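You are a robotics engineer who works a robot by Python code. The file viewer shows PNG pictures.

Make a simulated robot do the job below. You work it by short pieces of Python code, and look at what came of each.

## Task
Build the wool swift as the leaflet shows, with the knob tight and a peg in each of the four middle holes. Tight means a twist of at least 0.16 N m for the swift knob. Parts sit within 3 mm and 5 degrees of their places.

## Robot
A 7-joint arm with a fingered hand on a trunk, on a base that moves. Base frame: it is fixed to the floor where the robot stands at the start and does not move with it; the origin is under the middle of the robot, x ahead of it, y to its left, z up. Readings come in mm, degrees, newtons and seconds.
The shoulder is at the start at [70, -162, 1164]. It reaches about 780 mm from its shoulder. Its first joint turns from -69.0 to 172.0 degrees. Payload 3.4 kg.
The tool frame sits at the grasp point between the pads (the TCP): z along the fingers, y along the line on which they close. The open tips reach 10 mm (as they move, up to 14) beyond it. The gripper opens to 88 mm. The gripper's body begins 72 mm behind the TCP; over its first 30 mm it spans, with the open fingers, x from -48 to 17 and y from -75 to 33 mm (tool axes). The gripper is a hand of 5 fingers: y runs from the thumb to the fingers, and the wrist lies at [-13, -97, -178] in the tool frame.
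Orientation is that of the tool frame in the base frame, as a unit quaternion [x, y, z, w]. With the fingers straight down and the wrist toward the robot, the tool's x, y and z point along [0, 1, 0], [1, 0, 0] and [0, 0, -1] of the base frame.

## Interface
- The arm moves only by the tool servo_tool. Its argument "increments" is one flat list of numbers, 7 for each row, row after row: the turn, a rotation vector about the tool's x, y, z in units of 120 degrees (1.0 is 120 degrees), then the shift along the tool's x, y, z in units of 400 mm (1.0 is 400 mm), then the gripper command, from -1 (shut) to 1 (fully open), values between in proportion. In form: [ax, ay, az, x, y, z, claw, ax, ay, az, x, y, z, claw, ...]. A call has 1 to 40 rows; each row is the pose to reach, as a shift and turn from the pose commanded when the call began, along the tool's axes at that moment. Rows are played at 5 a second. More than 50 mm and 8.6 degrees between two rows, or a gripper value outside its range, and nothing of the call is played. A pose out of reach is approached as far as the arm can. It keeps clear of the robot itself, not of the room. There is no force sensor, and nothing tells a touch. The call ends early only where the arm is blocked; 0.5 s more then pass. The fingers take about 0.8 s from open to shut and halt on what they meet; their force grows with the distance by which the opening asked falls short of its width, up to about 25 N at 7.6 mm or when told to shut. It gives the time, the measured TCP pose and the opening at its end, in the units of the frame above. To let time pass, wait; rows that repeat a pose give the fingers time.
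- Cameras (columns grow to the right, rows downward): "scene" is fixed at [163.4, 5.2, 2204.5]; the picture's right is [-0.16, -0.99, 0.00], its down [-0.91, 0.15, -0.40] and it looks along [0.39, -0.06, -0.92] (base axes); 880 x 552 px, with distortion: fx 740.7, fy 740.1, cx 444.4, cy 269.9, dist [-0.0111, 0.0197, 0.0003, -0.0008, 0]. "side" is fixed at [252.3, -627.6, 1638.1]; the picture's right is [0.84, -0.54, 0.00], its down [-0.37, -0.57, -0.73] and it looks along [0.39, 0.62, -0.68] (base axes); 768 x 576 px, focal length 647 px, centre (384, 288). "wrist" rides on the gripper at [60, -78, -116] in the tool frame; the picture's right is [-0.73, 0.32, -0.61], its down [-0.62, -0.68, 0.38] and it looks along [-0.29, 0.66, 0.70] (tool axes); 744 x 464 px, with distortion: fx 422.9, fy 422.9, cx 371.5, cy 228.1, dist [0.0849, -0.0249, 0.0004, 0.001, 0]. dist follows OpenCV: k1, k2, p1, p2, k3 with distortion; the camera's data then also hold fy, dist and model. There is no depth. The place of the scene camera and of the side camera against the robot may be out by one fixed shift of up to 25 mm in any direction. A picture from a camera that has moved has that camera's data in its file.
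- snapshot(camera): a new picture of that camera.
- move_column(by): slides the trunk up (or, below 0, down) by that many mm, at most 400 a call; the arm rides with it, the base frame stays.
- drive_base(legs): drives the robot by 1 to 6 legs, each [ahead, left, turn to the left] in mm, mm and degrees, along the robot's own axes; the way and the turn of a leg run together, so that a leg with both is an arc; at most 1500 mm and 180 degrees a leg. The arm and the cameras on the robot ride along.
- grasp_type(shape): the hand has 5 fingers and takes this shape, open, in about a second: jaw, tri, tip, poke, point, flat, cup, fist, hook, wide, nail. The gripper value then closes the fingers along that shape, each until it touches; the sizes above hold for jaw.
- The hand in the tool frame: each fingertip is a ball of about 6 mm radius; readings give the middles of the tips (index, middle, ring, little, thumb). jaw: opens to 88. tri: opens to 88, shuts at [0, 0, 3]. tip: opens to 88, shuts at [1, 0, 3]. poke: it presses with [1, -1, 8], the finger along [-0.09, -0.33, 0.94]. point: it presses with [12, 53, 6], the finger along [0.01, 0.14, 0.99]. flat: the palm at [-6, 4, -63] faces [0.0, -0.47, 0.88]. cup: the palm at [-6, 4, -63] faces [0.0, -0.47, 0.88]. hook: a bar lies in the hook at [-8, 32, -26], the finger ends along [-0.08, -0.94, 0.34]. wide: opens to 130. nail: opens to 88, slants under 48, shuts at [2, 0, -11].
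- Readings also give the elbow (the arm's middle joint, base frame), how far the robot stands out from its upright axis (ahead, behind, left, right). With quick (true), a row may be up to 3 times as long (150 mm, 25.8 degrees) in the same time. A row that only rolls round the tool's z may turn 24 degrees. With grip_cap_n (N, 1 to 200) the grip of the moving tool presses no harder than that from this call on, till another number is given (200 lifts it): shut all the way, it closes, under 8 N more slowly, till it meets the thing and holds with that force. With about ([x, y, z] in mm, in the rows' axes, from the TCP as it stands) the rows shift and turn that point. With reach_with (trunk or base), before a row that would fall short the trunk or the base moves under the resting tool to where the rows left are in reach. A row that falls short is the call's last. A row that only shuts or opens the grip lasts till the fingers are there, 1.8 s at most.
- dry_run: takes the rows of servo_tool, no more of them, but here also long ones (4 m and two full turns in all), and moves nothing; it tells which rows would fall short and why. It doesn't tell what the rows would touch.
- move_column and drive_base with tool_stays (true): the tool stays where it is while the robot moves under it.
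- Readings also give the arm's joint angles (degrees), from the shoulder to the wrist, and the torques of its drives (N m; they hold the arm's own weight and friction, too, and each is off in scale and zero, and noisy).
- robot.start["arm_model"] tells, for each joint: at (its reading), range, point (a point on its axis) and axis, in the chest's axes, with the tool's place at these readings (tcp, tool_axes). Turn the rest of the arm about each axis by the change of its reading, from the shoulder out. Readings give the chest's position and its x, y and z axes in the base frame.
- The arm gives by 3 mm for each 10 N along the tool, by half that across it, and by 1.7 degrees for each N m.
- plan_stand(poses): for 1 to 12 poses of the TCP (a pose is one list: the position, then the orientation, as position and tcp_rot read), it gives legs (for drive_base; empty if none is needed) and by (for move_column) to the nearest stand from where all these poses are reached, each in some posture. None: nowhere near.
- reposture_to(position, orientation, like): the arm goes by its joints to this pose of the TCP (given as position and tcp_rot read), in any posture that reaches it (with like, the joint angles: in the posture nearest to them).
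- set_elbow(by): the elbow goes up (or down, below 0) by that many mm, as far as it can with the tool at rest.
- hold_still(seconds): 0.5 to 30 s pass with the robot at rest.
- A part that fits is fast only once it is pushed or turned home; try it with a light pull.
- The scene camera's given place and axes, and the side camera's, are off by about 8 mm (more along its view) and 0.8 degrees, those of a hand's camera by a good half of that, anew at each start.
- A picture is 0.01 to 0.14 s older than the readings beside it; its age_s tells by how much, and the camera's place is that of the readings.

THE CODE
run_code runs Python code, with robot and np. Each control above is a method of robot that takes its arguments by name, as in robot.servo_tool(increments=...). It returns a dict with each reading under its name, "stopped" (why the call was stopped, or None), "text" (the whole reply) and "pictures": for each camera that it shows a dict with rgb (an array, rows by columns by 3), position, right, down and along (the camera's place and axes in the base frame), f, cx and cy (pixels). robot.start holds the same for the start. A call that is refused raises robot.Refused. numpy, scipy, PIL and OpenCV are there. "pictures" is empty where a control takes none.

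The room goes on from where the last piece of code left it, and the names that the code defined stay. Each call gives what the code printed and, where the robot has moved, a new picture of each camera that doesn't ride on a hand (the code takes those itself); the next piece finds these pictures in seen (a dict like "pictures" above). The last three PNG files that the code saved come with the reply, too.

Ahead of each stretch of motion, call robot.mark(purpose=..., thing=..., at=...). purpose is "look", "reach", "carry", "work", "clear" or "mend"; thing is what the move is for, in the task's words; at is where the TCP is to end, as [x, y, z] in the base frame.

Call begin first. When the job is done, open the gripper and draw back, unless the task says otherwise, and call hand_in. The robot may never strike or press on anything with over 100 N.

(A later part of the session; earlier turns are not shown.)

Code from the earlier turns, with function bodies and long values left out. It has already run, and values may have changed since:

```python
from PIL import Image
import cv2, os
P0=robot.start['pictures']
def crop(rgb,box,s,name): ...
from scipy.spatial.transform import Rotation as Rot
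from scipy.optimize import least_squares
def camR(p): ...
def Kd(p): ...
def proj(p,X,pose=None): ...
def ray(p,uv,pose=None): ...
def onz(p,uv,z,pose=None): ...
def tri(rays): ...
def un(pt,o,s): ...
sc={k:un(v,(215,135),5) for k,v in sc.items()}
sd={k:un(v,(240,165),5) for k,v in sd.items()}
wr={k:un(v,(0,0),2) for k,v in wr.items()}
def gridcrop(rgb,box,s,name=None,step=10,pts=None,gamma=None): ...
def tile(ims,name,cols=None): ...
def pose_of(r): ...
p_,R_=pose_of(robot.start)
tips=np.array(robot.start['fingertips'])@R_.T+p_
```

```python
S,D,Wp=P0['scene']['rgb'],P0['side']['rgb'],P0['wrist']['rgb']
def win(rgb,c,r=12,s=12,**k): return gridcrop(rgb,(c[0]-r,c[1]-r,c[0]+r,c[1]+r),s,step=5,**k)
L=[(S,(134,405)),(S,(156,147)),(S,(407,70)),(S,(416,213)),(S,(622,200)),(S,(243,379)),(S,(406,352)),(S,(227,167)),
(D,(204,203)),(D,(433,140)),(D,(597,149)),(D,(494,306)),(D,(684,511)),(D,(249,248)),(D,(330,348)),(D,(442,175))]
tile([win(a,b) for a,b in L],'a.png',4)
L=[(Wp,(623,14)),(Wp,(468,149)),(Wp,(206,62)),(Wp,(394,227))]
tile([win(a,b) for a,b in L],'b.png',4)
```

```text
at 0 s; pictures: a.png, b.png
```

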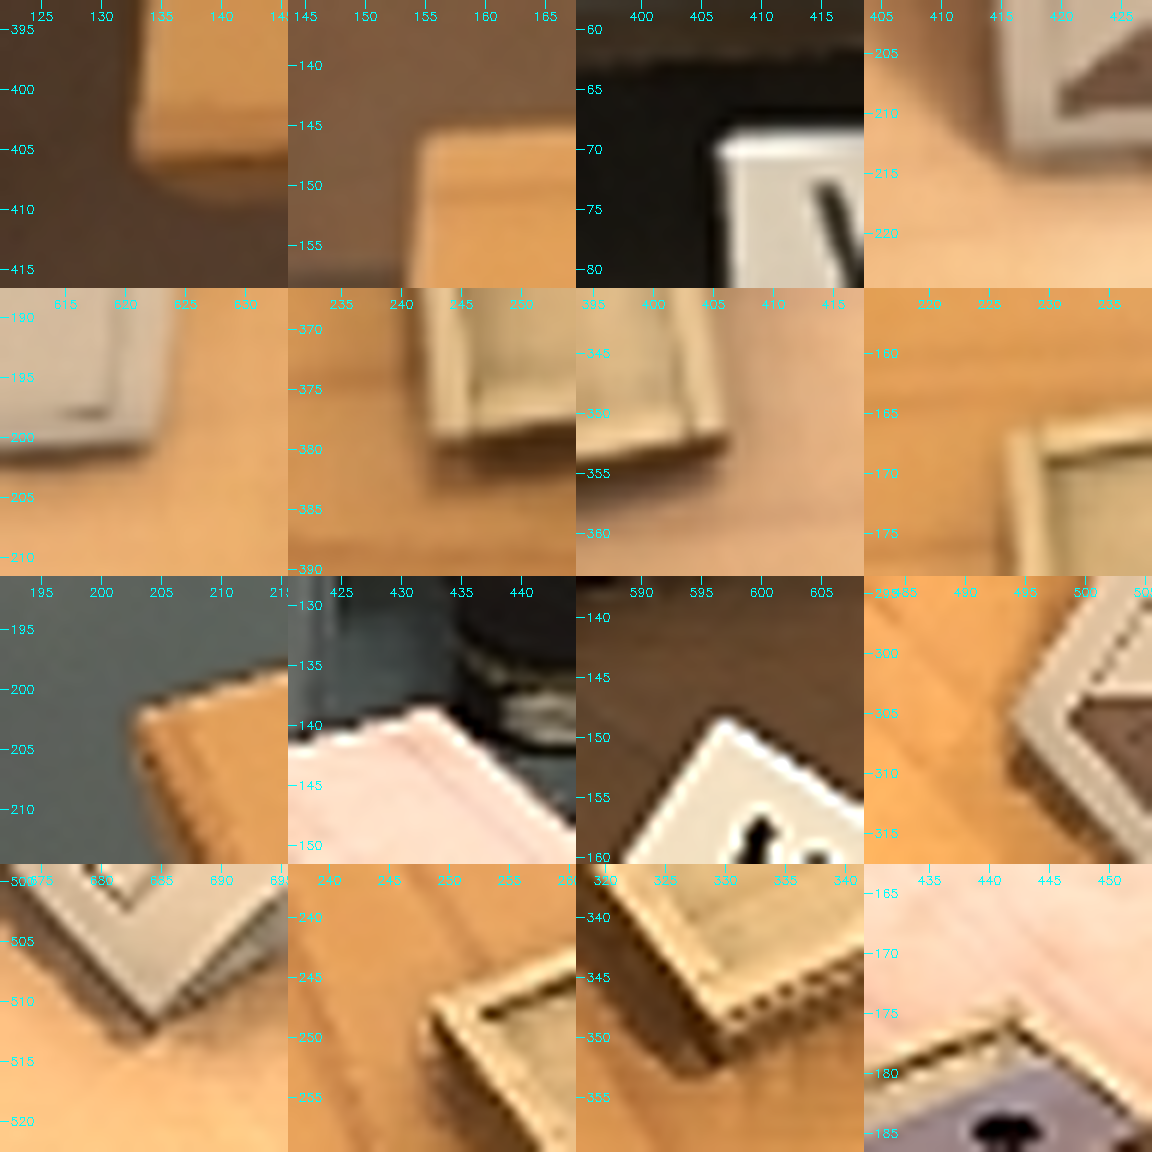

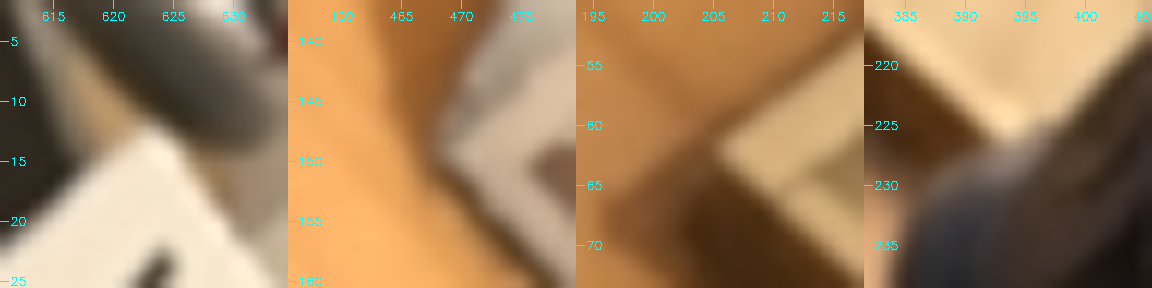

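```python
IM={}   # id -> dict(cam, p, r)
OBS=[]  # (img, name or 3D array, uv, sigma)
def addim(i,cam,p,r=None): IM[i]=dict(cam=cam,p=p,r=r)
addim('sc0','scene',P0['scene'],robot.start);addim('sd0','side',P0['side'],robot.start);addim('w0','wrist',P0['wrist'],robot.start)
def blob(rgb,uv,r,it=3):
    g=rgb.astype(float)[...,0]
    u,v=uv
    for _ in range(it):
        R=int(np.ceil(r))+2
        x0=int(round(u))-R;y0=int(round(v))-R
        if x0<0 or y0<0 or y0+2*R+1>g.shape[0] or x0+2*R+1>g.shape[1]: return np.array(uv)
        w=g[y0:y0+2*R+1,x0:x0+2*R+1]; yy,xx=np.mgrid[y0:y0+2*R+1,x0:x0+2*R+1]
        d=np.hypot(xx-u,yy-v); m=d<=r
        bg=np.median(w[(d>r-1.2)&(d<=r+.3)]); lo=w[m].min()
        a=np.clip((bg-w)/(bg-lo+1e-6),0,1); a=np.clip((a-.25)/.5,0,1)*m
        if a.sum()==0: break
        u=(a*xx).sum()/a.sum(); v=(a*yy).sum()/a.sum()
    return np.array([u,v])
for im,dd,rgb,rr in(('sc0',sc,S,4.5),('sd0',sd,D,4.5),('w0',wr,Wp,6.5)):
    for k,uv in dd.items():
        if k=='S': continue
        if k[0]=='P': OBS.append((im,k,np.array(uv),1.2 if im=='w0' else .6)); continue
        if im=='w0' and k=='A0': continue
        r=rr
        if k in('A0','W'): r=3.5 if im!='w0' else 4.5
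        if im=='w0' and k in('A1','A2','A3','B0'): r=5
        q=blob(rgb,uv,r); 
        if np.linalg.norm(q-uv)>.8: print(im,k,uv,q)
        OBS.append((im,k,q,.25))
def ob(im,s=.6,**kw):
    for k,v in kw.items(): OBS.append((im,k,np.array(v,float),s))
ob('sc0',T1=(132.3,406.3),T2=(154.3,145.7),L1=(406.2,70.3),L2=(415.5,213.3),L3=(622.2,200),Y1=(242.3,379),Y2=(406.2,352),Y3=(226.3,166.4),S=un((526,346),(500,265),10),H=un((494,424),(500,265),10))
ob('sd0',T1=(202.4,201.6),T2=(432.7,138),L1=(596.5,148.5),L2=(493.8,306),L3=(684.3,511.5),Y1=(248,247.2),Y2=(329.5,348.3),Y3=(442,174.2),S=sd['S'],H=un((528,393),(390,410),8))
ob('w0',L1=(623,12),L2=(468.3,149.5),Y1=(205,62),Y2=(394.5,228.3))
for i,uv in enumerate([(397.5,240),(420,261),(447.5,277),(498,288.5)]): OBS.append(('w0',tips[i],np.array(uv,float),1.5))
CAL={'scene':np.zeros(6),'side':np.zeros(6),'wrist':np.zeros(6)}; PT={}; DP={}
def cpose(p,cam,cal=None,dp=None):
    c=(CAL[cam] if cal is None else cal); R0=camR(p)
    C=p['position']+R0@c[:3]; R=R0@Rot.from_rotvec(np.radians(c[3:])).as_matrix()
    if dp is not None:
        o=C+R[:,2]*150; Q=Rot.from_rotvec(np.radians(dp[3:])).as_matrix()
        C=o+Q@(C-o)+dp[:3]; R=Q@R
    return C,R
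def ipose(i): return cpose(IM[i]['p'],IM[i]['cam'],dp=DP.get(i))
LEVEL=[['B1','B2','B3','B0','B4','B5','B6','A1','A2','A3','A4','A5','A6'],['P1','P2','P3','P4'],['T1','T2'],['Y1','Y2','Y3'],['L2','L3']]
VERT=[('S','H')]
EXTRA=[]
def BA(verbose=True,sp=(.3,.08)):
    names=sorted({o[1] for o in OBS if isinstance(o[1],str)})
    for n in names:
        if n not in PT:
            rs=[ray(IM[o[0]]['p'],o[2],ipose(o[0])) for o in OBS if isinstance(o[1],str) and o[1]==n]
            PT[n]=tri(rs)[0] if len(rs)>1 else rs[0][0]+rs[0][1][0]*300
    wi=[i for i in IM if IM[i]['cam']=='wrist' and any(o[0]==i for o in OBS)]
    x0=np.concatenate([CAL['scene'],CAL['side'],CAL['wrist']]+[DP.get(i,np.zeros(6)) for i in wi]+[PT[n] for n in names])
    by={}
    for o in OBS: by.setdefault(o[0],[]).append(o)
    def unpack(x):
        cal={'scene':x[:6],'side':x[6:12],'wrist':x[12:18]}
        dp={i:x[18+6*k:24+6*k] for k,i in enumerate(wi)}; b=18+6*len(wi)
        return cal,dp,{n:x[b+3*k:b+3*k+3] for k,n in enumerate(names)}
    def res(x,detail=False):
        cal,dp,pt=unpack(x); r=[];det={}
        for i,os_ in by.items():
            X=np.array([pt[o[1]] if isinstance(o[1],str) else o[1] for o in os_])
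            e=proj(IM[i]['p'],X,cpose(IM[i]['p'],IM[i]['cam'],cal[IM[i]['cam']],dp.get(i)))-np.array([o[2] for o in os_])
            det[i]=[(o[1] if isinstance(o[1],str) else 'tip',ee,o[3]) for o,ee in zip(os_,e)]
            r.append((e/np.array([o[3] for o in os_])[:,None]).ravel())
        if detail: return det
        r.append(cal['scene']/[16,16,20,.8,.8,.8]);r.append(cal['side']/[16,16,20,.8,.8,.8]);r.append(cal['wrist']/[6,6,8,.5,.5,.5])
        for i in wi: r.append(dp[i]/([sp[0]]*3+[sp[1]]*3))
        for g in LEVEL:
            z=np.array([pt[n][2] for n in g if n in pt]); 
            if len(z)>1: r.append((z-z.mean())/.2)
        for a,b in VERT:
            if a in pt and b in pt: r.append((pt[a][:2]-pt[b][:2])/.2)
        for f in EXTRA: r.append(np.atleast_1d(f(pt)))
        r.append((x[18+6*len(wi):]-x0[18+6*len(wi):])/300)
        return np.concatenate(r)
    s=least_squares(res,x0,loss='soft_l1',f_scale=2.,x_scale='jac')
    cal,dp,pt=unpack(s.x); CAL.update(cal);DP.update(dp);PT.update(pt)
    cov=np.linalg.inv(s.jac.T@s.jac); sg=unpack(np.sqrt(np.diag(cov)))
    global SG,COV; SG=sg
    if verbose:
        for c in CAL: print(c,CAL[c],'+-',sg[0][c])
        for i,d in res(s.x,True).items():
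            print(i,'rms',np.sqrt(np.mean([e**2 for _,e,_ in d])).round(2),[(n,e.round(1).tolist()) for n,e,s_ in d if np.abs(e).max()>2.5*s_], DP.get(i,''))
    return s
BA()
for n in PT: print(n,PT[n],SG[2][n])
```

```text
w0 A3 [406.75, 48.25] [406.02  47.92]
scene [11.1   3.92  8.7  -0.57  0.85  0.2 ] +- [ 6.49  8.59 13.15  0.32  0.3   0.35]
side [ 8.64  8.91  1.66 -0.12  0.48  0.17] +- [ 8.54  4.23 11.35  0.15  0.32  0.27]
wrist [ -2.56 -10.31   7.35   0.58   0.24  -0.17] +- [0.9  1.08 3.08 0.28 0.21 0.28]
sc0 rms 0.58 [('Y2', [-4.1, -0.7])] 
sd0 rms 0.32 [('Y2', [-0.7, -1.6])] 
w0 rms 0.87 [('Y2', [2.6, 2.8])] [ 0.02  0.01 -0.   -0.   -0.01  0.01]
A0 [789.4  117.4  869.58] [9.2  3.94 5.73]
A1 [971.89 118.92 878.67] [11.89  4.98  5.55]
A2 [930.89 118.73 878.7 ] [11.27  4.73  5.55]
A3 [890.42 118.15 878.7 ] [10.68  4.5   5.55]
A4 [687.92 116.34 878.74] [7.72 3.33 5.54]
A5 [647.36 115.86 878.75] [7.14 3.11 5.54]
A6 [606.94 115.52 878.74] [6.58 2.9  5.54]
B0 [787.84 228.12 878.66] [9.26 3.88 5.55]
B1 [969.59 238.24 878.65] [11.95  4.99  5.55]
B2 [929.27 235.85 878.67] [11.34  4.74  5.55]
B3 [888.93 233.68 878.67] [10.74  4.49  5.55]
B4 [686.84 222.5  878.63] [7.81 3.29 5.55]
B5 [646.53 220.26 878.64] [7.24 3.06 5.55]
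B6 [605.9  217.93 878.62] [6.68 2.84 5.55]
H [ 593.8  -294.91  887.56] [6.7  7.3  5.82]
L1 [ 994.17  -92.59 1121.68] [11.97  6.36  2.92]
L2 [845.01 -79.92 857.28] [10.03  5.64  5.92]
L3 [ 806.69 -502.03  857.28] [10.01 10.66  5.93]
P1 [947.19  41.46 952.95] [11.42  5.19  4.61]
P2 [886.61  41.03 952.95] [10.52  4.84  4.61]
P3 [825.87  40.31 952.95] [9.62 4.51 4.61]
P4 [765.33  39.71 952.94] [8.74 4.2  4.61]
S [ 593.79 -294.89  929.58] [6.7  7.3  5.31]
T1 [543.21 488.49 850.2 ] [6.61 5.44 6.32]
T2 [1095.92  438.98  850.2 ] [14.34  7.13  6.32]
W [598.3   53.94 871.17] [6.42 3.27 5.59]
Y1 [558.77 286.73 859.68] [6.26 3.14 5.95]
Y2 [562.13 -10.37 859.52] [6.05 4.13 5.95]
Y3 [1013.62  290.98  859.61] [12.79  5.6   5.95]
at 0 s; pictures: none, as the robot has not moved
```

```python
OBS[:]=[o for o in OBS if not(isinstance(o[1],str) and o[1]=='Y2')]; PT.pop('Y2')
BA()
for n in ['W','A0','B0','S','H','P1','P4','T1']: print(n,PT[n])
print('table right front',onz(P0['scene'],(807,357),PT['T1'][2],ipose('sc0')))
print('knob',tri([ray(P0['scene'],un((819,730),(215,135),5),ipose('sc0')),ray(P0['side'],un((778,672),(240,165),5),ipose('sd0')),ray(P0['wrist'],un((1005,925),(250,0),6),ipose('w0'))]))
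AM=robot.start['arm_model']; q0=np.array(AM['at']); AX=np.array(AM['axis']); AX/=np.linalg.norm(AX,axis=1)[:,None]; PO=np.array(AM['point']); RG=np.array(AM['range'])
T0p=np.array(AM['tcp']); T0R=np.array(AM['tool_axes']).T
def skew(a): return np.array([[0,-a[2],a[1]],[a[2],0,-a[0]],[-a[1],a[0],0]])
KK=[skew(a) for a in AX]
def fk(q,full=False):
    R=np.eye(3);t=np.zeros(3);ax=[];po=[]
    for i in range(7):
        ax.append(R@AX[i]);po.append(R@PO[i]+t)
        a=np.radians(q[i]-q0[i]);Q=np.eye(3)+np.sin(a)*KK[i]+(1-np.cos(a))*KK[i]@KK[i]
        t=t+R@(PO[i]-Q@PO[i]);R=R@Q
    p=R@T0p+t;Rt=R@T0R
    if full: return p,Rt,np.array(ax),np.array(po)
    return p,Rt
def Ry(yaw,pitch=0,roll=0):
    # fingers down, tool y heading = yaw ; pitch>0 tips fingers toward tool y
    Rb=np.array([[0,1,0],[1,0,0],[0,0,-1.]]).T
    return Rot.from_euler('z',yaw,degrees=True).as_matrix()@Rb@Rot.from_euler('x',-pitch,degrees=True).as_matrix()@Rot.from_euler('y',roll,degrees=True).as_matrix()
mid=RG.mean(1);half=(RG[:,1]-RG[:,0])/2
def ik(p,R,q,n=60,null=1.):
    q=np.array(q,float)
    for it in range(n):
        pp,RR,ax,po=fk(q,True)
        e=np.r_[(p-pp)/200,Rot.from_matrix(R@RR.T).as_rotvec()]
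        J=np.vstack([np.cross(ax,pp-po).T/200,ax.T])
        Ji=J.T@np.linalg.inv(J@J.T+1e-3*np.eye(6))
        u=(q-mid)/half; g=-u**7*.6*null*(it<n-8)
        dq=Ji@e+(np.eye(7)-np.linalg.pinv(J)@J)@g
        m=np.abs(dq).max()
        if m>.3: dq*=.3/m
        q=np.clip(q+np.degrees(dq),RG[:,0],RG[:,1])
    pp,RR=fk(q); err=np.linalg.norm(p-pp)+200*np.linalg.norm(Rot.from_matrix(R@RR.T).as_rotvec())
    return q,err,np.minimum(q-RG[:,0],RG[:,1]-q).min()
def tochest(p,R,st):
    Q=Rot.from_euler('z',st[2],degrees=True).as_matrix()
    return Q.T@(np.array(p)-[st[0],st[1],st[3]]),Q.T@R
qn=np.array([60,40,-30,80,-40,20,0.])
def test(p,R,st,q=None):
    return ik(*tochest(p,R,st),q0 if q is None else q)
for st in [(220,130,0,1164),(220,130,0,1280),(220,50,25,1280),(220,0,40,1280)]:
    print(st)
    for nm,p,yaw in [('W',(598,54,866),45),('A',(789,117,869),90),('B',(753,226,869),93),('P1',(947,41,930),0),('P1',(947,41,930),30),('S',(594,-295,900),90),('S',(594,-295,900),0),('S',(594,-295,900),-60)]:
        q,e,m=test(p,Ry(yaw),st); print('  ',nm,yaw,q.round(0),round(e,1),round(m))
```

```text
scene [10.4   4.41  8.45 -0.62  0.85  0.17] +- [ 6.5   8.61 13.15  0.32  0.3   0.35]
side [ 9.2   9.39  1.62 -0.    0.29  0.22] +- [ 8.55  4.19 11.35  0.15  0.32  0.27]
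wrist [-2.52 -9.96  7.33  0.72  0.24 -0.03] +- [0.89 1.09 3.06 0.28 0.21 0.28]
sc0 rms 0.15 [] 
sd0 rms 0.15 [] 
w0 rms 0.64 [] [ 0.02  0.01 -0.   -0.   -0.01  0.  ]
W [595.74  55.14 874.3 ]
A0 [785.76 118.09 873.3 ]
B0 [784.08 228.31 882.58]
S [ 591.63 -293.35  931.7 ]
H [ 591.64 -293.37  889.85]
P1 [943.48  42.5  955.79]
P4 [762.24  40.69 955.78]
T1 [539.64 487.37 855.68]
table right front [ 425.43 -760.15  855.68]
knob (array([702.92,  15.42, 873.1 ]), [np.float64(0.4692945004890025), np.float64(0.28979845534482485), np.float64(0.28565514770797945)])
(220, 130, 0, 1164)
   W 45 [  69.   56.  -96.  135. -140.   54. -134.] 0.0 9
   A 90 [ 101.    7. -147.   58. -164.  -46. -100.] 80.1 0
   B 93 [ 102.   -5. -147.   61. -164.  -38.  -94.] 44.8 0
   P1 0 [  86.    7.  -99.   29. -101.   49. -151.] 0.0 21
   P1 30 [  84.    2.  -77.    7.  -84.   52. -172.] 162.8 0
   S 90 [  59.   54.  -51.    2.  -35.   81. -172.] 712.1 0
   S 0 [  12.  108.  -48.  115. -118.   17. -138.] 0.0 29
   S -60 [  61.   90.  -80.  124. -138.   81.  -76.] 0.0 0
(220, 130, 0, 1280)
   W 45 [  43.   51.  -86.  119. -154.   45. -142.] 0.0 10
   A 90 [  79.    2. -147.   32. -164.  -51. -105.] 68.0 0
   B 93 [  81.   -9. -147.   38. -164.  -41.  -99.] 71.4 0
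   P1 0 [  71.   -4.  -99.    3.  -91.   36. -167.] 32.7 1
   P1 30 [  71.   11.  -85.   27.  -88.   36. -169.] 144.0 3
   S 90 [  44.   56.  -72.   19.  -17.   75. -172.] 647.7 0
   S 0 [  39.   90.  -83.  103. -146.   16. -123.] 0.0 18
   S -60 [  55.   80.  -95.  112. -153.   69.  -62.] 0.0 11
(220, 50, 25, 1280)
   W 45 [  -3.   52.  -38.  128. -164.   58. -142.] 9.8 0
   A 90 [  88.   30. -147.   64. -164.  -28. -108.] 28.0 0
   B 93 [  88.   15. -147.   62. -162.  -23. -102.] 26.0 0
   P1 0 [  76.   37. -103.   53. -122.   43. -117.] 0.0 38
   P1 30 [  72.   40.  -93.   46.  -92.   33. -172.] 21.0 0
   S 90 [ 163.  124. -130.   12.  -66.   81. -172.] 731.9 0
   S 0 [ 101.  132. -138.  118. -147.   28. -137.] 0.0 9
   S -60 [  18.   99.  -82.  126. -160.   67.  -27.] 0.0 4
(220, 0, 40, 1280)
   W 45 [ -21.   46.  -18.  132. -164.   62. -140.] 44.6 0
   A 90 [  90.   45. -147.   73. -163.  -21. -110.] 23.5 0
   B 93 [  89.   29. -147.   69. -156.  -17. -106.] 30.2 0
   P1 0 [  74.   54. -101.   64. -128.   46. -107.] 0.0 35
   P1 30 [  74.   58. -101.   59.  -99.   28. -159.] 0.0 13
   S 90 [ 158.  124. -129.   20.  -71.   81. -172.] 695.8 0
   S 0 [  95.  147. -138.  122. -157.   27. -128.] 19.0 0
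   S -60 [  13.  103.  -93.  131. -164.   67.   -4.] 10.6 0
at 0 s; pictures: none, as the robot has not moved
```

```python
def isect(idx):
    return tri([(PO[i],AX[i]) for i in idx])
Sh,e1=isect([0,1,2]); Wr,e2=isect([4,5,6]); print(Sh,e1,Wr,e2)
Wt=T0R.T@(Wr-T0p); print(Wt)
def rod(i,a):
    a=np.asarray(a)[...,None,None]; return np.eye(3)+np.sin(a)*KK[i]+(1-np.cos(a))*(KK[i]@KK[i])
j4s=np.linspace(2,144,300); w4=(rod(3,np.radians(j4s-q0[3]))@(Wr-PO[3]))+PO[3]-Sh; d4=np.linalg.norm(w4,axis=1)
i4=d4.argmax(); print(d4.max(),j4s[i4],d4[-1])
def pk1(w,u,v):
    u=u-(u@w)[...,None]*w; v=v-(v@w)[...,None]*w
    return np.arctan2(np.cross(u,v)@w,(u*v).sum(-1))
def pk2(w1,w2,u,v,sg):
    c=w1@w2; a=(c*(u@w2)-v@w1)/(c*c-1); b=(c*(v@w1)-u@w2)/(c*c-1); n=np.cross(w1,w2)
    g2=((u*u).sum(-1)-a*a-b*b-2*a*b*c)/(n@n); g=sg*np.sqrt(np.where(g2<0,np.nan,g2))
    z=a[...,None]*w1+b[...,None]*w2+g[...,None]*n
    return pk1(w1,z,v),pk1(w2,u,z)
def wrap(a,m=0): return (a-m+180)%360-180+m
J3=np.arange(-145,146,5.)
def allik(p,R):
    w=p+R@Wt-Sh; d=np.linalg.norm(w)
    if d>d4.max() or d<d4[-1]: return np.zeros((0,7))
    j4=np.interp(-d,-d4[i4:],j4s[i4:]); R4=rod(3,np.radians(j4-q0[3])); u0=R4@(Wr-PO[3])+PO[3]-Sh
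    R3=rod(2,np.radians(J3-q0[2])); u=R3@u0; out=[]
    for s in(1,-1):
        a1,a2=pk2(AX[0],AX[1],u,np.tile(w,(len(u),1)),s)
        Ra=rod(0,a1)@rod(1,a2)@R3@R4; Rw=Ra.transpose(0,2,1)@R@T0R.T
        for s2 in(1,-1):
            a5,a6=pk2(AX[4],AX[5],np.tile(AX[6],(len(u),1)),Rw@AX[6],s2)
            R7=(rod(4,a5)@rod(5,a6)).transpose(0,2,1)@Rw
            a7=pk1(AX[6],np.tile(AX[5],(len(u),1)),R7@AX[5])
            q=np.c_[np.degrees(a1)+q0[0],np.degrees(a2)+q0[1],J3,np.full(len(u),j4),np.degrees(a5)+q0[4],np.degrees(a6)+q0[5],np.degrees(a7)+q0[6]]
            out.append(wrap(q,mid))
    q=np.vstack(out); return q[np.isfinite(q).all(1)]
def marg(q): return np.minimum(q-RG[:,0],RG[:,1]-q).min(-1)
def best(p,R,st,br=None):
    q=allik(*tochest(p,R,st))
    if br is not None and len(q):
        s=q[:,4]+q[:,6]
        q=q[(q[:,5]*br>0)]
    if not len(q): return None,-99
    m=marg(q); return q[m.argmax()],m.max()
for st in [(205,50,0,1164),(205,50,0,1280),(205,0,25,1230)]:
  print(st)
  for nm,p in [('W',(596,55,868)),('A',(786,118,872)),('B',(750,226,872)),('P1',(943,42,935)),('S',(592,-293,915))]:
    for br in(1,-1):
        print('  ',nm,br,' '.join('%4d'%best(p,Ry(y),st,br)[1] for y in range(-150,181,30)))
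print('         ',' '.join('%4d'%y for y in range(-150,181,30)))
```

```text
[  69.9  -161.41   -1.09] [np.float64(0.006041171272717924), np.float64(0.00962641643996701), np.float64(0.00855450015611753)] [153.5   96.84 122.69] [np.float64(0.02897086480250172), np.float64(0.040282198803128146), np.float64(0.04435031665950605)]
[ -12.62  -96.88 -177.86]
572.8631778182869 11.498327759197325 234.86562591706783
(205, 50, 0, 1164)
   W 1    4    3    7    6    7    8   12   18   14   32   21    9
   W -1    4    2   -3    0    6    8   12   18   29   32   21    9
   A 1  -99  -99  -99    0   13   24   35   14   27  -99  -99  -99
   A -1  -99  -99  -99    0   13   24   35   37   26  -99  -99  -99
   B 1  -99  -99  -99  -99   -1   11   21    7   15  -99  -99  -99
   B -1  -99  -99  -99  -99   -1   11   21   23   15  -99  -99  -99
   P1 1  -99  -99  -99  -99  -99  -99  -99  -99  -99  -99  -99  -99
   P1 -1  -99  -99  -99  -99  -99  -99  -99  -99  -99  -99  -99  -99
   S 1    8    4    7   11    9   15   21   37   23   11    4    8
   S -1    7    3    7   11    9   15   26   31   18    8    4    8
(205, 50, 0, 1280)
   W 1    4    2    3    3    2    7   -2   19   27   35   22   11
   W -1    4    2   -4   -2    2    7   22   33   44   35   22   11
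   A 1  -99  -99  -99  -99   12   23   31   26  -99  -99  -99  -99
   A -1  -99  -99  -99  -99   12   24   32   30  -99  -99  -99  -99
   B 1  -99  -99  -99  -99  -99    7   15   12  -99  -99  -99  -99
   B -1  -99  -99  -99  -99  -99    7   15   15  -99  -99  -99  -99
   P1 1  -99  -99  -99  -99  -99  -99  -99  -99  -99  -99  -99  -99
   P1 -1  -99  -99  -99  -99  -99  -99  -99  -99  -99  -99  -99  -99
   S 1   10    5    2    4    3   22   18   44   25   11    4   12
   S -1   10    5    2    5   21   26   37   41   24   11    4   12
(205, 0, 25, 1230)
   W 1   10    7    5    2    2    0   -3   14   13   35   27   17
   W -1   10    7    5    0   -3    0    9   14   23   35   27   17
   A 1  -99  -99  -99    5   12   21   25   15   42   16  -99  -99
   A -1  -99  -99  -99    5   12   21   36   47   40   14  -99  -99
   B 1  -99  -99  -99  -99   10   18   28   29   36   16  -99  -99
   B -1  -99  -99  -99  -99   10   18   32   45   43   14  -99  -99
   P1 1  -99  -99  -99  -99   22   34   20  -99  -99  -99  -99  -99
   P1 -1  -99  -99  -99  -99   22   34   41  -99  -99  -99  -99  -99
   S 1   23   20   12    5    4   10   21   32   37   27   19   20
   S -1   23   18   12    5    4   10   21   29   26   18   12   17
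          -150 -120  -90  -60  -30    0   30   60   90  120  150  180
at 0 s; pictures: none, as the robot has not moved
```

```python
def elbow(q): return fk(q,True)[3][3]
def best2(p,R,st):
    q=allik(*tochest(p,R,st))
    q=q[(q[:,5]<0)&(q[:,2]>-125)&(q[:,2]<30)&(q[:,0]<120)]
    if not len(q): return None,-99
    m=np.minimum(np.minimum(marg(q),q[:,3]-18),np.minimum(-q[:,5]-8,75-q[:,1]+15)); return q[m.argmax()],m.max()
Sx=np.array([592,-293.])
def score(st,v=False):
    o={}
    def f(p,ys):
        r=[(best2(p,Ry(y),st)[1],y) for y in ys]; return max(r)
    o['W']=f((596,55,868),[30,60,90]); o['A']=f((786,118,872),[90]); o['B']=f((750,226,872),[93]); o['K']=f((703,15,872),[30,60,90])
    o['P1']=f((943,42,935),[0,20]); 
    ys=list(range(-30,151,15)); ms=[best2((592,-293,915),Ry(y),st)[1] for y in ys]
    o['S']=max((min(ms[i:i+9]),ys[i]) for i in range(len(ys)-8))
    for k,a in enumerate((45,135,225,315)):
        o['H%d'%k]=f((592+142*np.cos(np.radians(a)),-293+142*np.sin(np.radians(a)),975),[-30,0,30,60,90])
    if v: print(st,{k:(round(a),b) for k,(a,b) in o.items()}, np.round(ms).astype(int))
    return min(a for a,b in o.values())
res=[]
for by in (-50,0,50,100,150,200):
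  for h in (-15,0,15,30,45):
    for z in (1164,1220,1280):
      for dx in (0,-40):
        st=(round(495+.092*by-290+dx),by,h,z); res.append((score(st),st))
res.sort(reverse=True)
for s,st in res[:12]: score(st,True)
```

```text
(214, 100, 0, 1164) {'W': (26, 90), 'A': (28, 90), 'B': (27, 93), 'K': (36, 90), 'P1': (1, 0), 'S': (-11, 0), 'H0': (19, 60), 'H1': (-11, 90), 'H2': (-11, 90), 'H3': (14, 0)} [  2 -10 -11 -11  -9  -6   8   6   4  -4 -10 -16 -20]
(219, 150, 0, 1220) {'W': (31, 90), 'A': (28, 90), 'B': (33, 93), 'K': (36, 90), 'P1': (7, 0), 'S': (-9, -15), 'H0': (19, 30), 'H1': (-12, 90), 'H2': (-10, 60), 'H3': (19, 30)} [ -7  -9  -9  -8  -6  12  11   8   5  -4 -10 -14 -17]
(223, 200, 0, 1220) {'W': (29, 90), 'A': (27, 90), 'B': (35, 93), 'K': (33, 60), 'P1': (14, 0), 'S': (-10, -30), 'H0': (18, 30), 'H1': (-13, 90), 'H2': (-6, 60), 'H3': (19, -30)} [ -9 -10  -9  -7  -4  12   8   5  -5 -13 -18 -21 -21]
(219, 150, 0, 1164) {'W': (25, 90), 'A': (28, 90), 'B': (35, 93), 'K': (34, 60), 'P1': (17, 0), 'S': (-14, -15), 'H0': (16, 60), 'H1': (-14, 90), 'H2': (-13, 60), 'H3': (15, 30)} [-11 -13 -14 -12 -10  -6   6   4  -2 -10 -16 -21 -24]
(223, 200, 0, 1164) {'W': (26, 90), 'A': (26, 90), 'B': (35, 93), 'K': (30, 90), 'P1': (22, 0), 'S': (-14, -30), 'H0': (15, 60), 'H1': (-15, 90), 'H2': (-11, 60), 'H3': (15, 0)} [-13 -14 -14 -12  -8  -4   4  -1 -10 -18 -23 -26 -28]
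(219, 150, 45, 1280) {'W': (7, 30), 'A': (26, 90), 'B': (30, 93), 'K': (-6, 90), 'P1': (29, 20), 'S': (-8, 30), 'H0': (-15, 90), 'H1': (-9, 60), 'H2': (-1, -30), 'H3': (6, 0)} [-9 -6 -3  0 -2 -4 -6 -7 -8 -8 -8 -5 -5]
(174, 100, 45, 1280) {'W': (21, 90), 'A': (27, 90), 'B': (33, 93), 'K': (28, 30), 'P1': (30, 0), 'S': (-7, 30), 'H0': (-16, 90), 'H1': (-17, 30), 'H2': (-5, -30), 'H3': (-6, 0)} [-16 -13 -11  -9  -7  -5  -3  -2  -2  -5  -4  -2  -5]
(179, 150, 45, 1220) {'W': (-15, 30), 'A': (20, 90), 'B': (24, 93), 'K': (-11, 90), 'P1': (24, 20), 'S': (-19, 30), 'H0': (-19, 90), 'H1': (-19, 30), 'H2': (-4, -30), 'H3': (1, 0)} [-20 -16 -13 -10  -7  -9 -14 -17 -18 -19 -19 -15  -7]
(170, 50, 45, 1280) {'W': (30, 90), 'A': (30, 90), 'B': (36, 93), 'K': (35, 60), 'P1': (32, 0), 'S': (-13, 30), 'H0': (-18, 90), 'H1': (-20, 0), 'H2': (-7, 0), 'H3': (-6, 30)} [-18 -17 -15 -14 -13 -11 -10  -9  -8  -8  -8  -9  -9]
(210, 50, 15, 1280) {'W': (34, 90), 'A': (31, 90), 'B': (27, 93), 'K': (36, 60), 'P1': (13, 0), 'S': (-13, 30), 'H0': (21, 30), 'H1': (-20, 90), 'H2': (-20, 90), 'H3': (9, 60)} [ -8 -11 -13 -13 -13 -11  -9  -6  11   9   5   5   0]
(223, 200, 30, 1280) {'W': (22, 90), 'A': (27, 90), 'B': (33, 93), 'K': (32, 60), 'P1': (33, 20), 'S': (-16, -30), 'H0': (-8, 90), 'H1': (-20, 30), 'H2': (-4, 0), 'H3': (1, 0)} [-16 -14 -12  -9  -6  -3   1  -2 -15 -99 -99 -99  -8]
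(214, 100, 45, 1280) {'W': (20, 90), 'A': (27, 90), 'B': (32, 93), 'K': (23, 90), 'P1': (29, 20), 'S': (-7, 15), 'H0': (-20, 90), 'H1': (-11, 0), 'H2': (-3, -30), 'H3': (-2, 30)} [-13 -11  -9  -7  -5  -4  -3  -4  -6  -2  -4  -6  -8]
at 0 s; pictures: none, as the robot has not moved
```

```python
def show(p,R,st):
    q=allik(*tochest(p,R,st)); q=q[(q[:,5]<0)&(marg(q)>3)]
    for j3 in (-140,-120,-100,-80,-60,-40,-20,0,20,40):
        for qq in q[q[:,2]==j3]:
            print('    ',qq.round(0),'elb',(Rot.from_euler('z',st[2],degrees=True).apply(elbow(qq))+[st[0],st[1],st[3]]).round(0))
st=(200,50,5,1250)
for y in (-30,0,30,60,90,120):
    print('S',y); show((592,-293,915),Ry(y),st)
print('A');show((786,118,872),Ry(90),st)
print('W');show((596,55,868),Ry(60),st)
```

```text
S -30
     [ 102.   88. -140.  127.   22.  -61.  102.] elb [ 342. -409. 1233.]
     [  82.   89. -120.  127.   22.  -61.  101.] elb [ 340. -409. 1231.]
     [  62.   89. -100.  127.   22.  -62.  101.] elb [ 338. -409. 1229.]
     [ 43.  89. -80. 127.  22. -62. 100.] elb [ 337. -410. 1227.]
     [ 23.  89. -60. 127.  22. -62. 100.] elb [ 336. -410. 1226.]
     [  3.  88. -40. 127.  23. -62.  99.] elb [ 334. -410. 1223.]
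     [-16.  87. -20. 127.  23. -63.  97.] elb [ 329. -410. 1217.]
     [-28.  77.   0. 127.  24. -68.  85.] elb [ 301. -405. 1172.]
     [-46. 103.   0. 127.  19. -56. 117.] elb [ 381. -398. 1278.]
     [-59.  93.  20. 127.  22. -60. 104.] elb [ 346. -408. 1239.]
S 0
     [ 106.   98. -140.  122.   33.  -36.   59.] elb [ 293. -414. 1221.]
     [  83.   96. -120.  122.   30.  -34.   65.] elb [ 303. -414. 1235.]
     [  62.   95. -100.  122.   28.  -33.   68.] elb [ 310. -414. 1244.]
     [ 40.  95. -80. 122.  26. -32.  72.] elb [ 315. -413. 1251.]
     [ 19.  96. -60. 122.  23. -31.  76.] elb [ 322. -412. 1259.]
     [ -4.  98. -40. 122.  18. -30.  84.] elb [ 334. -410. 1272.]
S 30
     [ 109.   98. -140.  111.   86.  -26.  -16.] elb [ 293. -413. 1219.]
     [  86.   96. -120.  111.   88.  -22.  -15.] elb [ 303. -414. 1235.]
     [  64.   95. -100.  111.   89.  -19.  -15.] elb [ 309. -414. 1244.]
     [ 42.  95. -80. 111.  90. -17. -15.] elb [ 315. -413. 1252.]
     [ 20.  96. -60. 111.  91. -14. -15.] elb [ 322. -412. 1261.]
     [ -3.  98. -40. 111.  95. -10. -16.] elb [ 334. -410. 1275.]
S 60
     [ 108.   90. -140.   98.  128.  -39.  -76.] elb [ 334. -410. 1234.]
     [  88.   90. -120.   98.  128.  -39.  -76.] elb [ 335. -410. 1234.]
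     [  68.   90. -100.   98.  128.  -39.  -76.] elb [ 335. -410. 1234.]
     [ 48.  90. -80.  98. 128. -39. -76.] elb [ 335. -410. 1234.]
     [ 28.  90. -60.  98. 129. -39. -76.] elb [ 335. -410. 1234.]
     [  8.  90. -40.  98. 129. -39. -76.] elb [ 335. -410. 1234.]
     [-13.  90. -20.  98. 129. -39. -76.] elb [ 335. -410. 1234.]
     [ -52.  127.  -20.   98. -136.  -35. -150.] elb [ 461. -344. 1335.]
     [-52.  90.  20.  98. 128. -39. -76.] elb [ 334. -410. 1234.]
S 90
     [ 103.   79. -140.   86.  142.  -56. -108.] elb [ 391. -396. 1246.]
     [  88.   81. -120.   86.  136.  -59. -104.] elb [ 382. -399. 1232.]
     [  71.   82. -100.   86.  132.  -61. -102.] elb [ 375. -400. 1221.]
     [  53.   82.  -80.   86.  128.  -64. -100.] elb [ 370. -400. 1211.]
     [ 37.  81. -60.  86. 124. -66. -98.] elb [ 365. -400. 1199.]
     [ 21.  79. -40.  86. 120. -70. -95.] elb [ 358. -399. 1183.]
     [  8.  73. -20.  86. 112. -76. -92.] elb [ 350. -393. 1155.]
S 120
     [ 100.   68. -140.   78.  141.  -71. -130.] elb [ 441. -372. 1250.]
     [  87.   72. -120.   78.  132.  -76. -125.] elb [ 427. -379. 1229.]
A
     [  76.    3. -120.   29.  153.  -51.  -84.] elb [ 579.  -72. 1159.]
     [  72.    5. -100.   29.  130.  -55.  -79.] elb [ 575.  -78. 1146.]
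     [ 67.   5. -80.  29. 109. -59. -76.] elb [ 570.  -78. 1132.]
     [ 63.   3. -60.  29.  89. -65. -75.] elb [ 564.  -74. 1119.]
     [ 59.   0. -40.  29.  70. -70. -76.] elb [ 557.  -64. 1108.]
     [ 57.  -4. -20.  29.  51. -75. -79.] elb [ 552.  -51. 1102.]
W
     [  91.   30. -140.  117.    8.  -29.   88.] elb [ 572. -218. 1234.]
     [  77.   40. -120.  117.   27.  -35.   56.] elb [ 543. -261. 1180.]
     [  62.   44. -100.  117.   36.  -42.   37.] elb [ 511. -279. 1131.]
     [ 46.  44. -80. 117.  40. -50.  22.] elb [ 478. -282. 1085.]
     [ 31.  40. -60. 117.  41. -59.   9.] elb [ 440. -270. 1038.]
     [ 17.  30. -40. 117.  39. -71.  -6.] elb [ 396. -233.  990.]
at 0 s; pictures: none, as the robot has not moved
```

```python
def best2(p,R,st):
    q=allik(*tochest(p,R,st))
    q=q[(q[:,5]<0)&(q[:,2]>-135)&(q[:,2]<40)&(q[:,0]<130)]
    if not len(q): return None,-99
    m=np.minimum(np.minimum(marg(q),q[:,3]-15),np.minimum(-q[:,5],92-q[:,1])); return q[m.argmax()],m.max()
def score(st,v=False):
    o={}
    def f(p,ys,ps=(0,)):
        r=[(best2(p,Ry(y,pt),st)[1],y,pt) for y in ys for pt in ps]; return max(r)
    o['W']=f((596,55,868),[60,90]); o['A']=f((786,118,872),[90]); o['B']=f((750,226,872),[93])
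    if min(o['A'][0],o['B'][0])<0: return -99
    o['P1']=f((943,42,935),[0,20],(0,20)); 
    ys=list(range(-30,136,15)); ms=[best2((592,-293,915),Ry(y),st)[1] for y in ys]
    o['S']=max((min(ms[i:i+7]),ys[i]) for i in range(len(ys)-6))
    if v:
      for k,a in enumerate((45,135,225,315,0,90,180,270)):
        o['H%d'%a]=f((592+142*np.cos(np.radians(a)),-293+142*np.sin(np.radians(a)),975),[-30,0,30,60,90])
    if v: print(st,{k:(round(a[0]),)+a[1:] for k,a in o.items()}, np.round(ms).astype(int))
    return min(a[0] for a in o.values())
res=[]
for by in (-50,0,50,100,150,200,250):
  for h in (-30,-15,0,15,30):
    for z in (1164,1220,1280,1340,1400):
      for dx in (0,-50):
        st=(round(495+.092*by-290+dx),by,h,z); res.append((score(st),st))
res.sort(reverse=True)
for s,st in res[:10]: score(st,True)
```

```text
(214, 100, 15, 1340) {'W': (39, 90, 0), 'A': (21, 90, 0), 'B': (24, 93, 0), 'P1': (33, 0, 20), 'S': (23, -30), 'H45': (31, 30, 0), 'H135': (-3, 0, 0), 'H225': (-4, 90, 0), 'H315': (32, 0, 0), 'H0': (32, 0, 0), 'H90': (21, 60, 0), 'H180': (-15, -30, 0), 'H270': (12, 30, 0)} [25 27 24 23 26 26 24 20 15 13 11  7]
(219, 150, 0, 1280) {'W': (40, 90, 0), 'A': (21, 90, 0), 'B': (29, 93, 0), 'P1': (32, 0, 20), 'S': (18, -30), 'H45': (25, 30, 0), 'H135': (9, 90, 0), 'H225': (1, 60, 0), 'H315': (26, 0, 0), 'H0': (27, 0, 0), 'H90': (20, 60, 0), 'H180': (-10, 90, 0), 'H270': (20, 0, 0)} [25 28 32 32 28 21 18 16 11  3 -3 -7]
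(219, 150, 15, 1340) {'W': (36, 90, 0), 'A': (28, 90, 0), 'B': (36, 93, 0), 'P1': (32, 0, 20), 'S': (17, -30), 'H45': (32, 0, 0), 'H135': (-3, -30, 0), 'H225': (0, 60, 0), 'H315': (33, -30, 0), 'H0': (32, 0, 0), 'H90': (16, 0, 0), 'H180': (-12, 90, 0), 'H270': (6, 30, 0)} [24 19 17 18 24 22 22 16  9  3  0 -1]
(223, 200, 0, 1280) {'W': (35, 90, 0), 'A': (25, 90, 0), 'B': (36, 93, 0), 'P1': (35, 0, 20), 'S': (15, -30), 'H45': (25, 0, 0), 'H135': (-2, 90, 0), 'H225': (-3, 60, 0), 'H315': (27, -30, 0), 'H0': (27, 0, 0), 'H90': (20, 30, 0), 'H180': (-7, 90, 0), 'H270': (23, -30, 0)} [ 28  29  31  29  24  19  15   8  -2 -13 -99 -99]
(223, 200, -15, 1164) {'W': (36, 90, 0), 'A': (16, 90, 0), 'B': (20, 93, 0), 'P1': (28, 0, 20), 'S': (14, -30), 'H45': (32, 30, 0), 'H135': (9, 30, 0), 'H225': (13, 0, 0), 'H315': (33, -30, 0), 'H0': (36, 0, 0), 'H90': (22, 60, 0), 'H180': (-2, 60, 0), 'H270': (22, 0, 0)} [ 17  20  20  20  18  22  14   2  -9 -19 -27 -30]
(223, 200, 15, 1340) {'W': (36, 60, 0), 'A': (29, 90, 0), 'B': (40, 93, 0), 'P1': (32, 0, 20), 'S': (13, -30), 'H45': (30, 30, 0), 'H135': (-13, 90, 0), 'H225': (4, 30, 0), 'H315': (32, -30, 0), 'H0': (30, 0, 0), 'H90': (14, -30, 0), 'H180': (-7, 90, 0), 'H270': (14, 0, 0)} [ 18  14  15  20  24  23  13  -1 -99 -99 -99 -99]
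(219, 150, 0, 1220) {'W': (31, 90, 0), 'A': (28, 90, 0), 'B': (33, 93, 0), 'P1': (40, 0, 20), 'S': (12, -30), 'H45': (20, 60, 0), 'H135': (-10, 90, 0), 'H225': (-8, 60, 0), 'H315': (20, 0, 0), 'H0': (21, 0, 0), 'H90': (17, 30, 0), 'H180': (-16, 90, 0), 'H270': (9, 30, 0)} [ 18  22  19  19  17  12  12  10   6  -2  -8 -12]
(214, 100, 0, 1220) {'W': (32, 90, 0), 'A': (29, 90, 0), 'B': (24, 93, 0), 'P1': (37, 0, 20), 'S': (11, 0), 'H45': (22, 60, 0), 'H135': (0, 90, 0), 'H225': (-5, 90, 0), 'H315': (19, 0, 0), 'H0': (22, -30, 0), 'H90': (16, 60, 0), 'H180': (-16, 90, 0), 'H270': (12, 30, 0)} [15 18 19 19 20 11 14 11 13  5 -1 -6]
(214, 100, 30, 1400) {'W': (40, 60, 0), 'A': (16, 90, 0), 'B': (24, 93, 0), 'P1': (30, 0, 20), 'S': (10, 0), 'H45': (28, 0, 0), 'H135': (4, -30, 0), 'H225': (9, 30, 0), 'H315': (17, 0, 0), 'H0': (32, 30, 0), 'H90': (16, 0, 0), 'H180': (1, 60, 0), 'H270': (7, 30, 0)} [15 12 10 11 13 17 21 20 12  8  5  2]
(219, 150, -15, 1164) {'W': (36, 90, 0), 'A': (13, 90, 0), 'B': (10, 93, 0), 'P1': (20, 0, 20), 'S': (17, -30), 'H45': (35, 30, 0), 'H135': (11, 30, 0), 'H225': (8, 30, 0), 'H315': (32, 0, 0), 'H0': (37, 0, 0), 'H90': (26, 60, 0), 'H180': (-5, 60, 0), 'H270': (17, 0, 0)} [ 17  18  20  21  19  21  21  12   1  -8 -15 -19]
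at 0 s; pictures: none, as the robot has not moved
```

```python
gridcrop(S,(130,380,560,552),3,'a.png',step=20,gamma=.6)
gridcrop(D,(0,330,400,576),3,'b.png',step=20,gamma=.6)
for z in (200,300,400):
    print(z,onz(P0['side'],[(52,575),(80,558),(125,551),(165,557),(195,574)],z,ipose('sd0')))
print(tri([ray(P0['scene'],(250,453),ipose('sc0')),ray(P0['wrist'],(23,241),ipose('w0'))]))
print(tri([ray(P0['scene'],(222,433),ipose('sc0')),ray(P0['wrist'],(34,168),ipose('w0'))]))
print(tri([ray(P0['scene'],(192,415),ipose('sc0')),ray(P0['wrist'],(46,87),ipose('w0'))]))
for st in [(210,110,10,1300),(210,110,15,1320),(212,130,10,1300),(212,130,15,1320),(212,130,5,1280)]:
    score(st,True); print('   B',best2((818,230,872),Ry(93),st))
```

```text
200 [[-20.87 275.47 200.  ]
 [ 40.45 280.98 200.  ]
 [129.91 242.22 200.  ]
 [201.21 179.69 200.  ]
 [243.94 106.77 200.  ]]
300 [[ -1.43 211.67 300.  ]
 [ 55.61 216.79 300.  ]
 [138.82 180.75 300.  ]
 [205.13 122.59 300.  ]
 [244.87  54.77 300.  ]]
400 [[ 18.02 147.87 400.  ]
 [ 70.77 152.61 400.  ]
 [147.72 119.27 400.  ]
 [209.05  65.49 400.  ]
 [245.8    2.77 400.  ]]
(array([580.74, 456.18,  30.79]), [np.float64(4.66969198359839), np.float64(4.66969198359845)])
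(array([567.34, 444.59, 399.18]), [np.float64(0.12756369057584876), np.float64(0.12756369057590358)])
(array([565.89, 446.89, 623.2 ]), [np.float64(2.0454645225838046), np.float64(2.045464522583899)])
(210, 110, 10, 1300) {'W': (38, 90, 0), 'A': (26, 90, 0), 'B': (29, 93, 0), 'P1': (36, 0, 20), 'S': (20, -30), 'H45': (27, 30, 0), 'H135': (-13, 90, 0), 'H225': (-6, 90, 0), 'H315': (25, -30, 0), 'H0': (28, 0, 0), 'H90': (19, 60, 0), 'H180': (-18, 90, 0), 'H270': (-1, 60, 0)} [23 24 28 28 22 22 20 16 12 11  5  1]
   B (None, -99)
(210, 110, 15, 1320) {'W': (37, 90, 0), 'A': (28, 90, 0), 'B': (32, 93, 0), 'P1': (36, 0, 20), 'S': (14, -15), 'H45': (26, 0, 0), 'H135': (-15, 90, 0), 'H225': (-5, 90, 0), 'H315': (30, -30, 0), 'H0': (27, 0, 0), 'H90': (13, 30, 0), 'H180': (-17, 90, 0), 'H270': (-3, 30, 0)} [21 21 16 14 18 21 21 18 13 11  8  4]
   B (None, -99)
(212, 130, 10, 1300) {'W': (36, 90, 0), 'A': (29, 90, 0), 'B': (34, 93, 0), 'P1': (38, 0, 20), 'S': (21, -30), 'H45': (26, 30, 0), 'H135': (-14, 90, 0), 'H225': (-3, 90, 0), 'H315': (26, -30, 0), 'H0': (26, 0, 0), 'H90': (16, 60, 0), 'H180': (-17, 90, 0), 'H270': (16, 30, 0)} [22 26 24 24 24 22 21 14 11  8  2 -1]
   B (None, -99)
(212, 130, 15, 1320) {'W': (35, 90, 0), 'A': (30, 90, 0), 'B': (36, 93, 0), 'P1': (36, 0, 20), 'S': (10, 0), 'H45': (27, 30, 0), 'H135': (-2, -30, 0), 'H225': (-3, 90, 0), 'H315': (28, -30, 0), 'H0': (31, 0, 0), 'H90': (15, 90, 0), 'H180': (-17, 90, 0), 'H270': (16, 30, 0)} [24 16 10 10 16 20 20 16 11  8  4  1]
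   B (None, -99)
(212, 130, 5, 1280) {'W': (38, 90, 0), 'A': (26, 90, 0), 'B': (31, 93, 0), 'P1': (35, 0, 20), 'S': (19, -30), 'H45': (24, 30, 0), 'H135': (-10, 90, 0), 'H225': (-2, 90, 0), 'H315': (24, 0, 0), 'H0': (26, 0, 0), 'H90': (18, 60, 0), 'H180': (-16, 90, 0), 'H270': (14, 30, 0)} [25 21 29 29 28 22 19 13 14  6  0 -4]
   B (None, -99)
at 0 s; pictures: a.png, b.png
```

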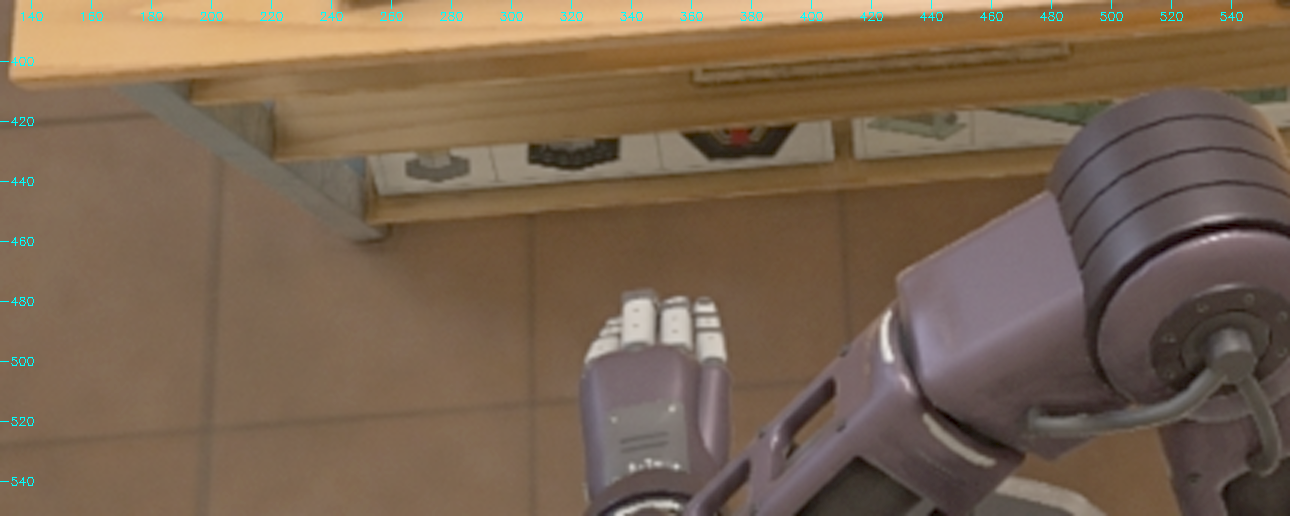

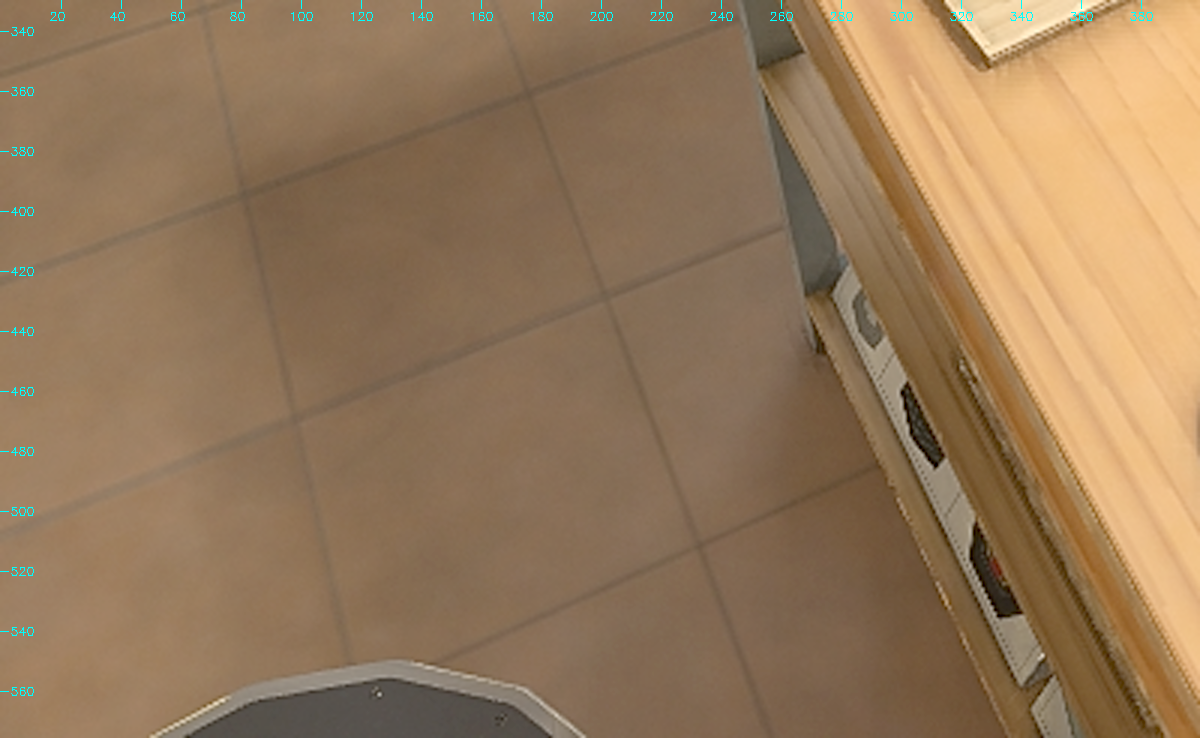

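```python
def score(st,v=False):
    o={}
    def f(p,ys,ps=(0,)):
        r=[(best2(p,Ry(y,pt),st)[1],y,pt) for y in ys for pt in ps]; return max(r)
    o['B']=f((816,230,872),[93])
    if o['B'][0]<0 and not v: return -99
    o['W']=f((596,55,868),[60,90]); o['A']=f((806,118,872),[90])
    o['P1']=f((943,42,935),[0,20],(0,20)); 
    ys=list(range(-60,106,15)); ms=[best2((592,-293,915),Ry(y),st)[1] for y in ys]
    o['S']=max((min(ms[i:i+7]),ys[i]) for i in range(len(ys)-6))
    if v:
      o['P1v']=f((943,42,940),[0,20])
      for k,a in enumerate((45,135,225,315)):
        o['H%d'%a]=f((592+142*np.cos(np.radians(a)),-293+142*np.sin(np.radians(a)),975),[-90,-60,-30,0,30,60,90])
    if v: print(st,{k:(round(a[0]),)+a[1:] for k,a in o.items()}, np.round(ms).astype(int))
    return min(a[0] for a in o.values())
res=[]
for by in (100,130,160,190,220):
  for h in (-10,0,10,20):
    for z in (1164,1200,1240,1280,1320):
      for dx in (15,-15):
        st=(round(495+.092*by-290+dx),by,h,z); res.append((score(st),st))
res.sort(reverse=True)
for s,st in res[:10]: score(st,True)
```

```text
(240, 220, 10, 1320) {'B': (11, 93, 0), 'W': (32, 60, 0), 'A': (26, 90, 0), 'P1': (37, 0, 20), 'S': (14, -45), 'P1v': (30, 0, 0), 'H45': (29, 0, 0), 'H135': (-10, -90, 0), 'H225': (4, 30, 0), 'H315': (30, -30, 0)} [ 18  26  18  14  15  23  25  20  12  -1 -99 -99]
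(237, 190, 0, 1240) {'B': (9, 93, 0), 'W': (31, 90, 0), 'A': (26, 90, 0), 'P1': (40, 20, 20), 'S': (11, -45), 'P1v': (27, 0, 0), 'H45': (20, 0, 0), 'H135': (-12, 90, 0), 'H225': (-3, 60, 0), 'H315': (21, -30, 0)} [11 15 11 19 27 17 16 15 11 11  2 -6]
(240, 220, -10, 1164) {'B': (7, 93, 0), 'W': (30, 90, 0), 'A': (18, 90, 0), 'P1': (40, 0, 20), 'S': (8, -30), 'P1v': (12, 0, 0), 'H45': (22, 30, 0), 'H135': (-4, 90, 0), 'H225': (-1, 30, 0), 'H315': (27, 0, 0)} [  8  10   8  11  19  16  15  13  10  -1 -11 -20]
(240, 220, 0, 1240) {'B': (19, 93, 0), 'W': (28, 90, 0), 'A': (25, 90, 0), 'P1': (40, 0, 20), 'S': (-7, 0), 'P1v': (29, 0, 0), 'H45': (19, 30, 0), 'H135': (-11, -90, 0), 'H225': (-9, 30, 0), 'H315': (22, -30, 0)} [ 14  21  17  -8  -7  16  20  14  10   4  -6 -14]
(210, 220, 20, 1320) {'B': (4, 93, 0), 'W': (35, 60, 0), 'A': (19, 90, 0), 'P1': (37, 0, 20), 'S': (-7, -30), 'P1v': (24, 0, 0), 'H45': (20, -30, 0), 'H135': (-16, 90, 0), 'H225': (-2, 0, 0), 'H315': (27, -60, 0)} [  6  -7  -7  -6  -5   2  16  17   0 -99 -99 -99]
(237, 190, 20, 1320) {'B': (28, 93, 0), 'W': (33, 90, 0), 'A': (33, 90, 0), 'P1': (40, 0, 0), 'S': (-8, 0), 'P1v': (40, 0, 0), 'H45': (9, 60, 0), 'H135': (-14, -90, 0), 'H225': (0, 30, 0), 'H315': (23, 0, 0)} [-8 -9 -9 -9 -8 -6 -3  7 13  7 -1 -8]
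(235, 160, 20, 1320) {'B': (23, 93, 0), 'W': (32, 90, 0), 'A': (35, 90, 0), 'P1': (40, 0, 20), 'S': (-8, 15), 'P1v': (40, 0, 0), 'H45': (10, 90, 0), 'H135': (-10, -90, 0), 'H225': (-4, 30, 0), 'H315': (9, -90, 0)} [10 -9 -9 -9 -9 -8 -6 -2 14 11  8  4]
(240, 220, 20, 1320) {'B': (32, 93, 0), 'W': (30, 90, 0), 'A': (31, 90, 0), 'P1': (40, 20, 20), 'S': (-8, -30), 'P1v': (40, 0, 0), 'H45': (6, 60, 0), 'H135': (-17, 90, 0), 'H225': (0, 0, 0), 'H315': (16, -90, 0)} [ -8  -9  -8  -7  -6  -3   3  14   8 -99 -99 -99]
(232, 130, 20, 1320) {'B': (14, 93, 0), 'W': (34, 90, 0), 'A': (35, 90, 0), 'P1': (40, 0, 20), 'S': (-9, 15), 'P1v': (39, 0, 0), 'H45': (24, 0, 0), 'H135': (-18, 0, 0), 'H225': (-3, 90, 0), 'H315': (20, 30, 0)} [ 8  8 -9 -9 -9 -9 -7 -6  8 11 13  8]
(210, 220, 0, 1164) {'B': (8, 93, 0), 'W': (27, 90, 0), 'A': (17, 90, 0), 'P1': (40, 0, 20), 'S': (-10, -15), 'P1v': (10, 0, 0), 'H45': (15, 30, 0), 'H135': (-10, 90, 0), 'H225': (-9, 30, 0), 'H315': (19, 0, 0)} [  5   9  -9 -10  -9  -7  14   8   7  -4 -14 -24]
at 0 s; pictures: none, as the robot has not moved
```

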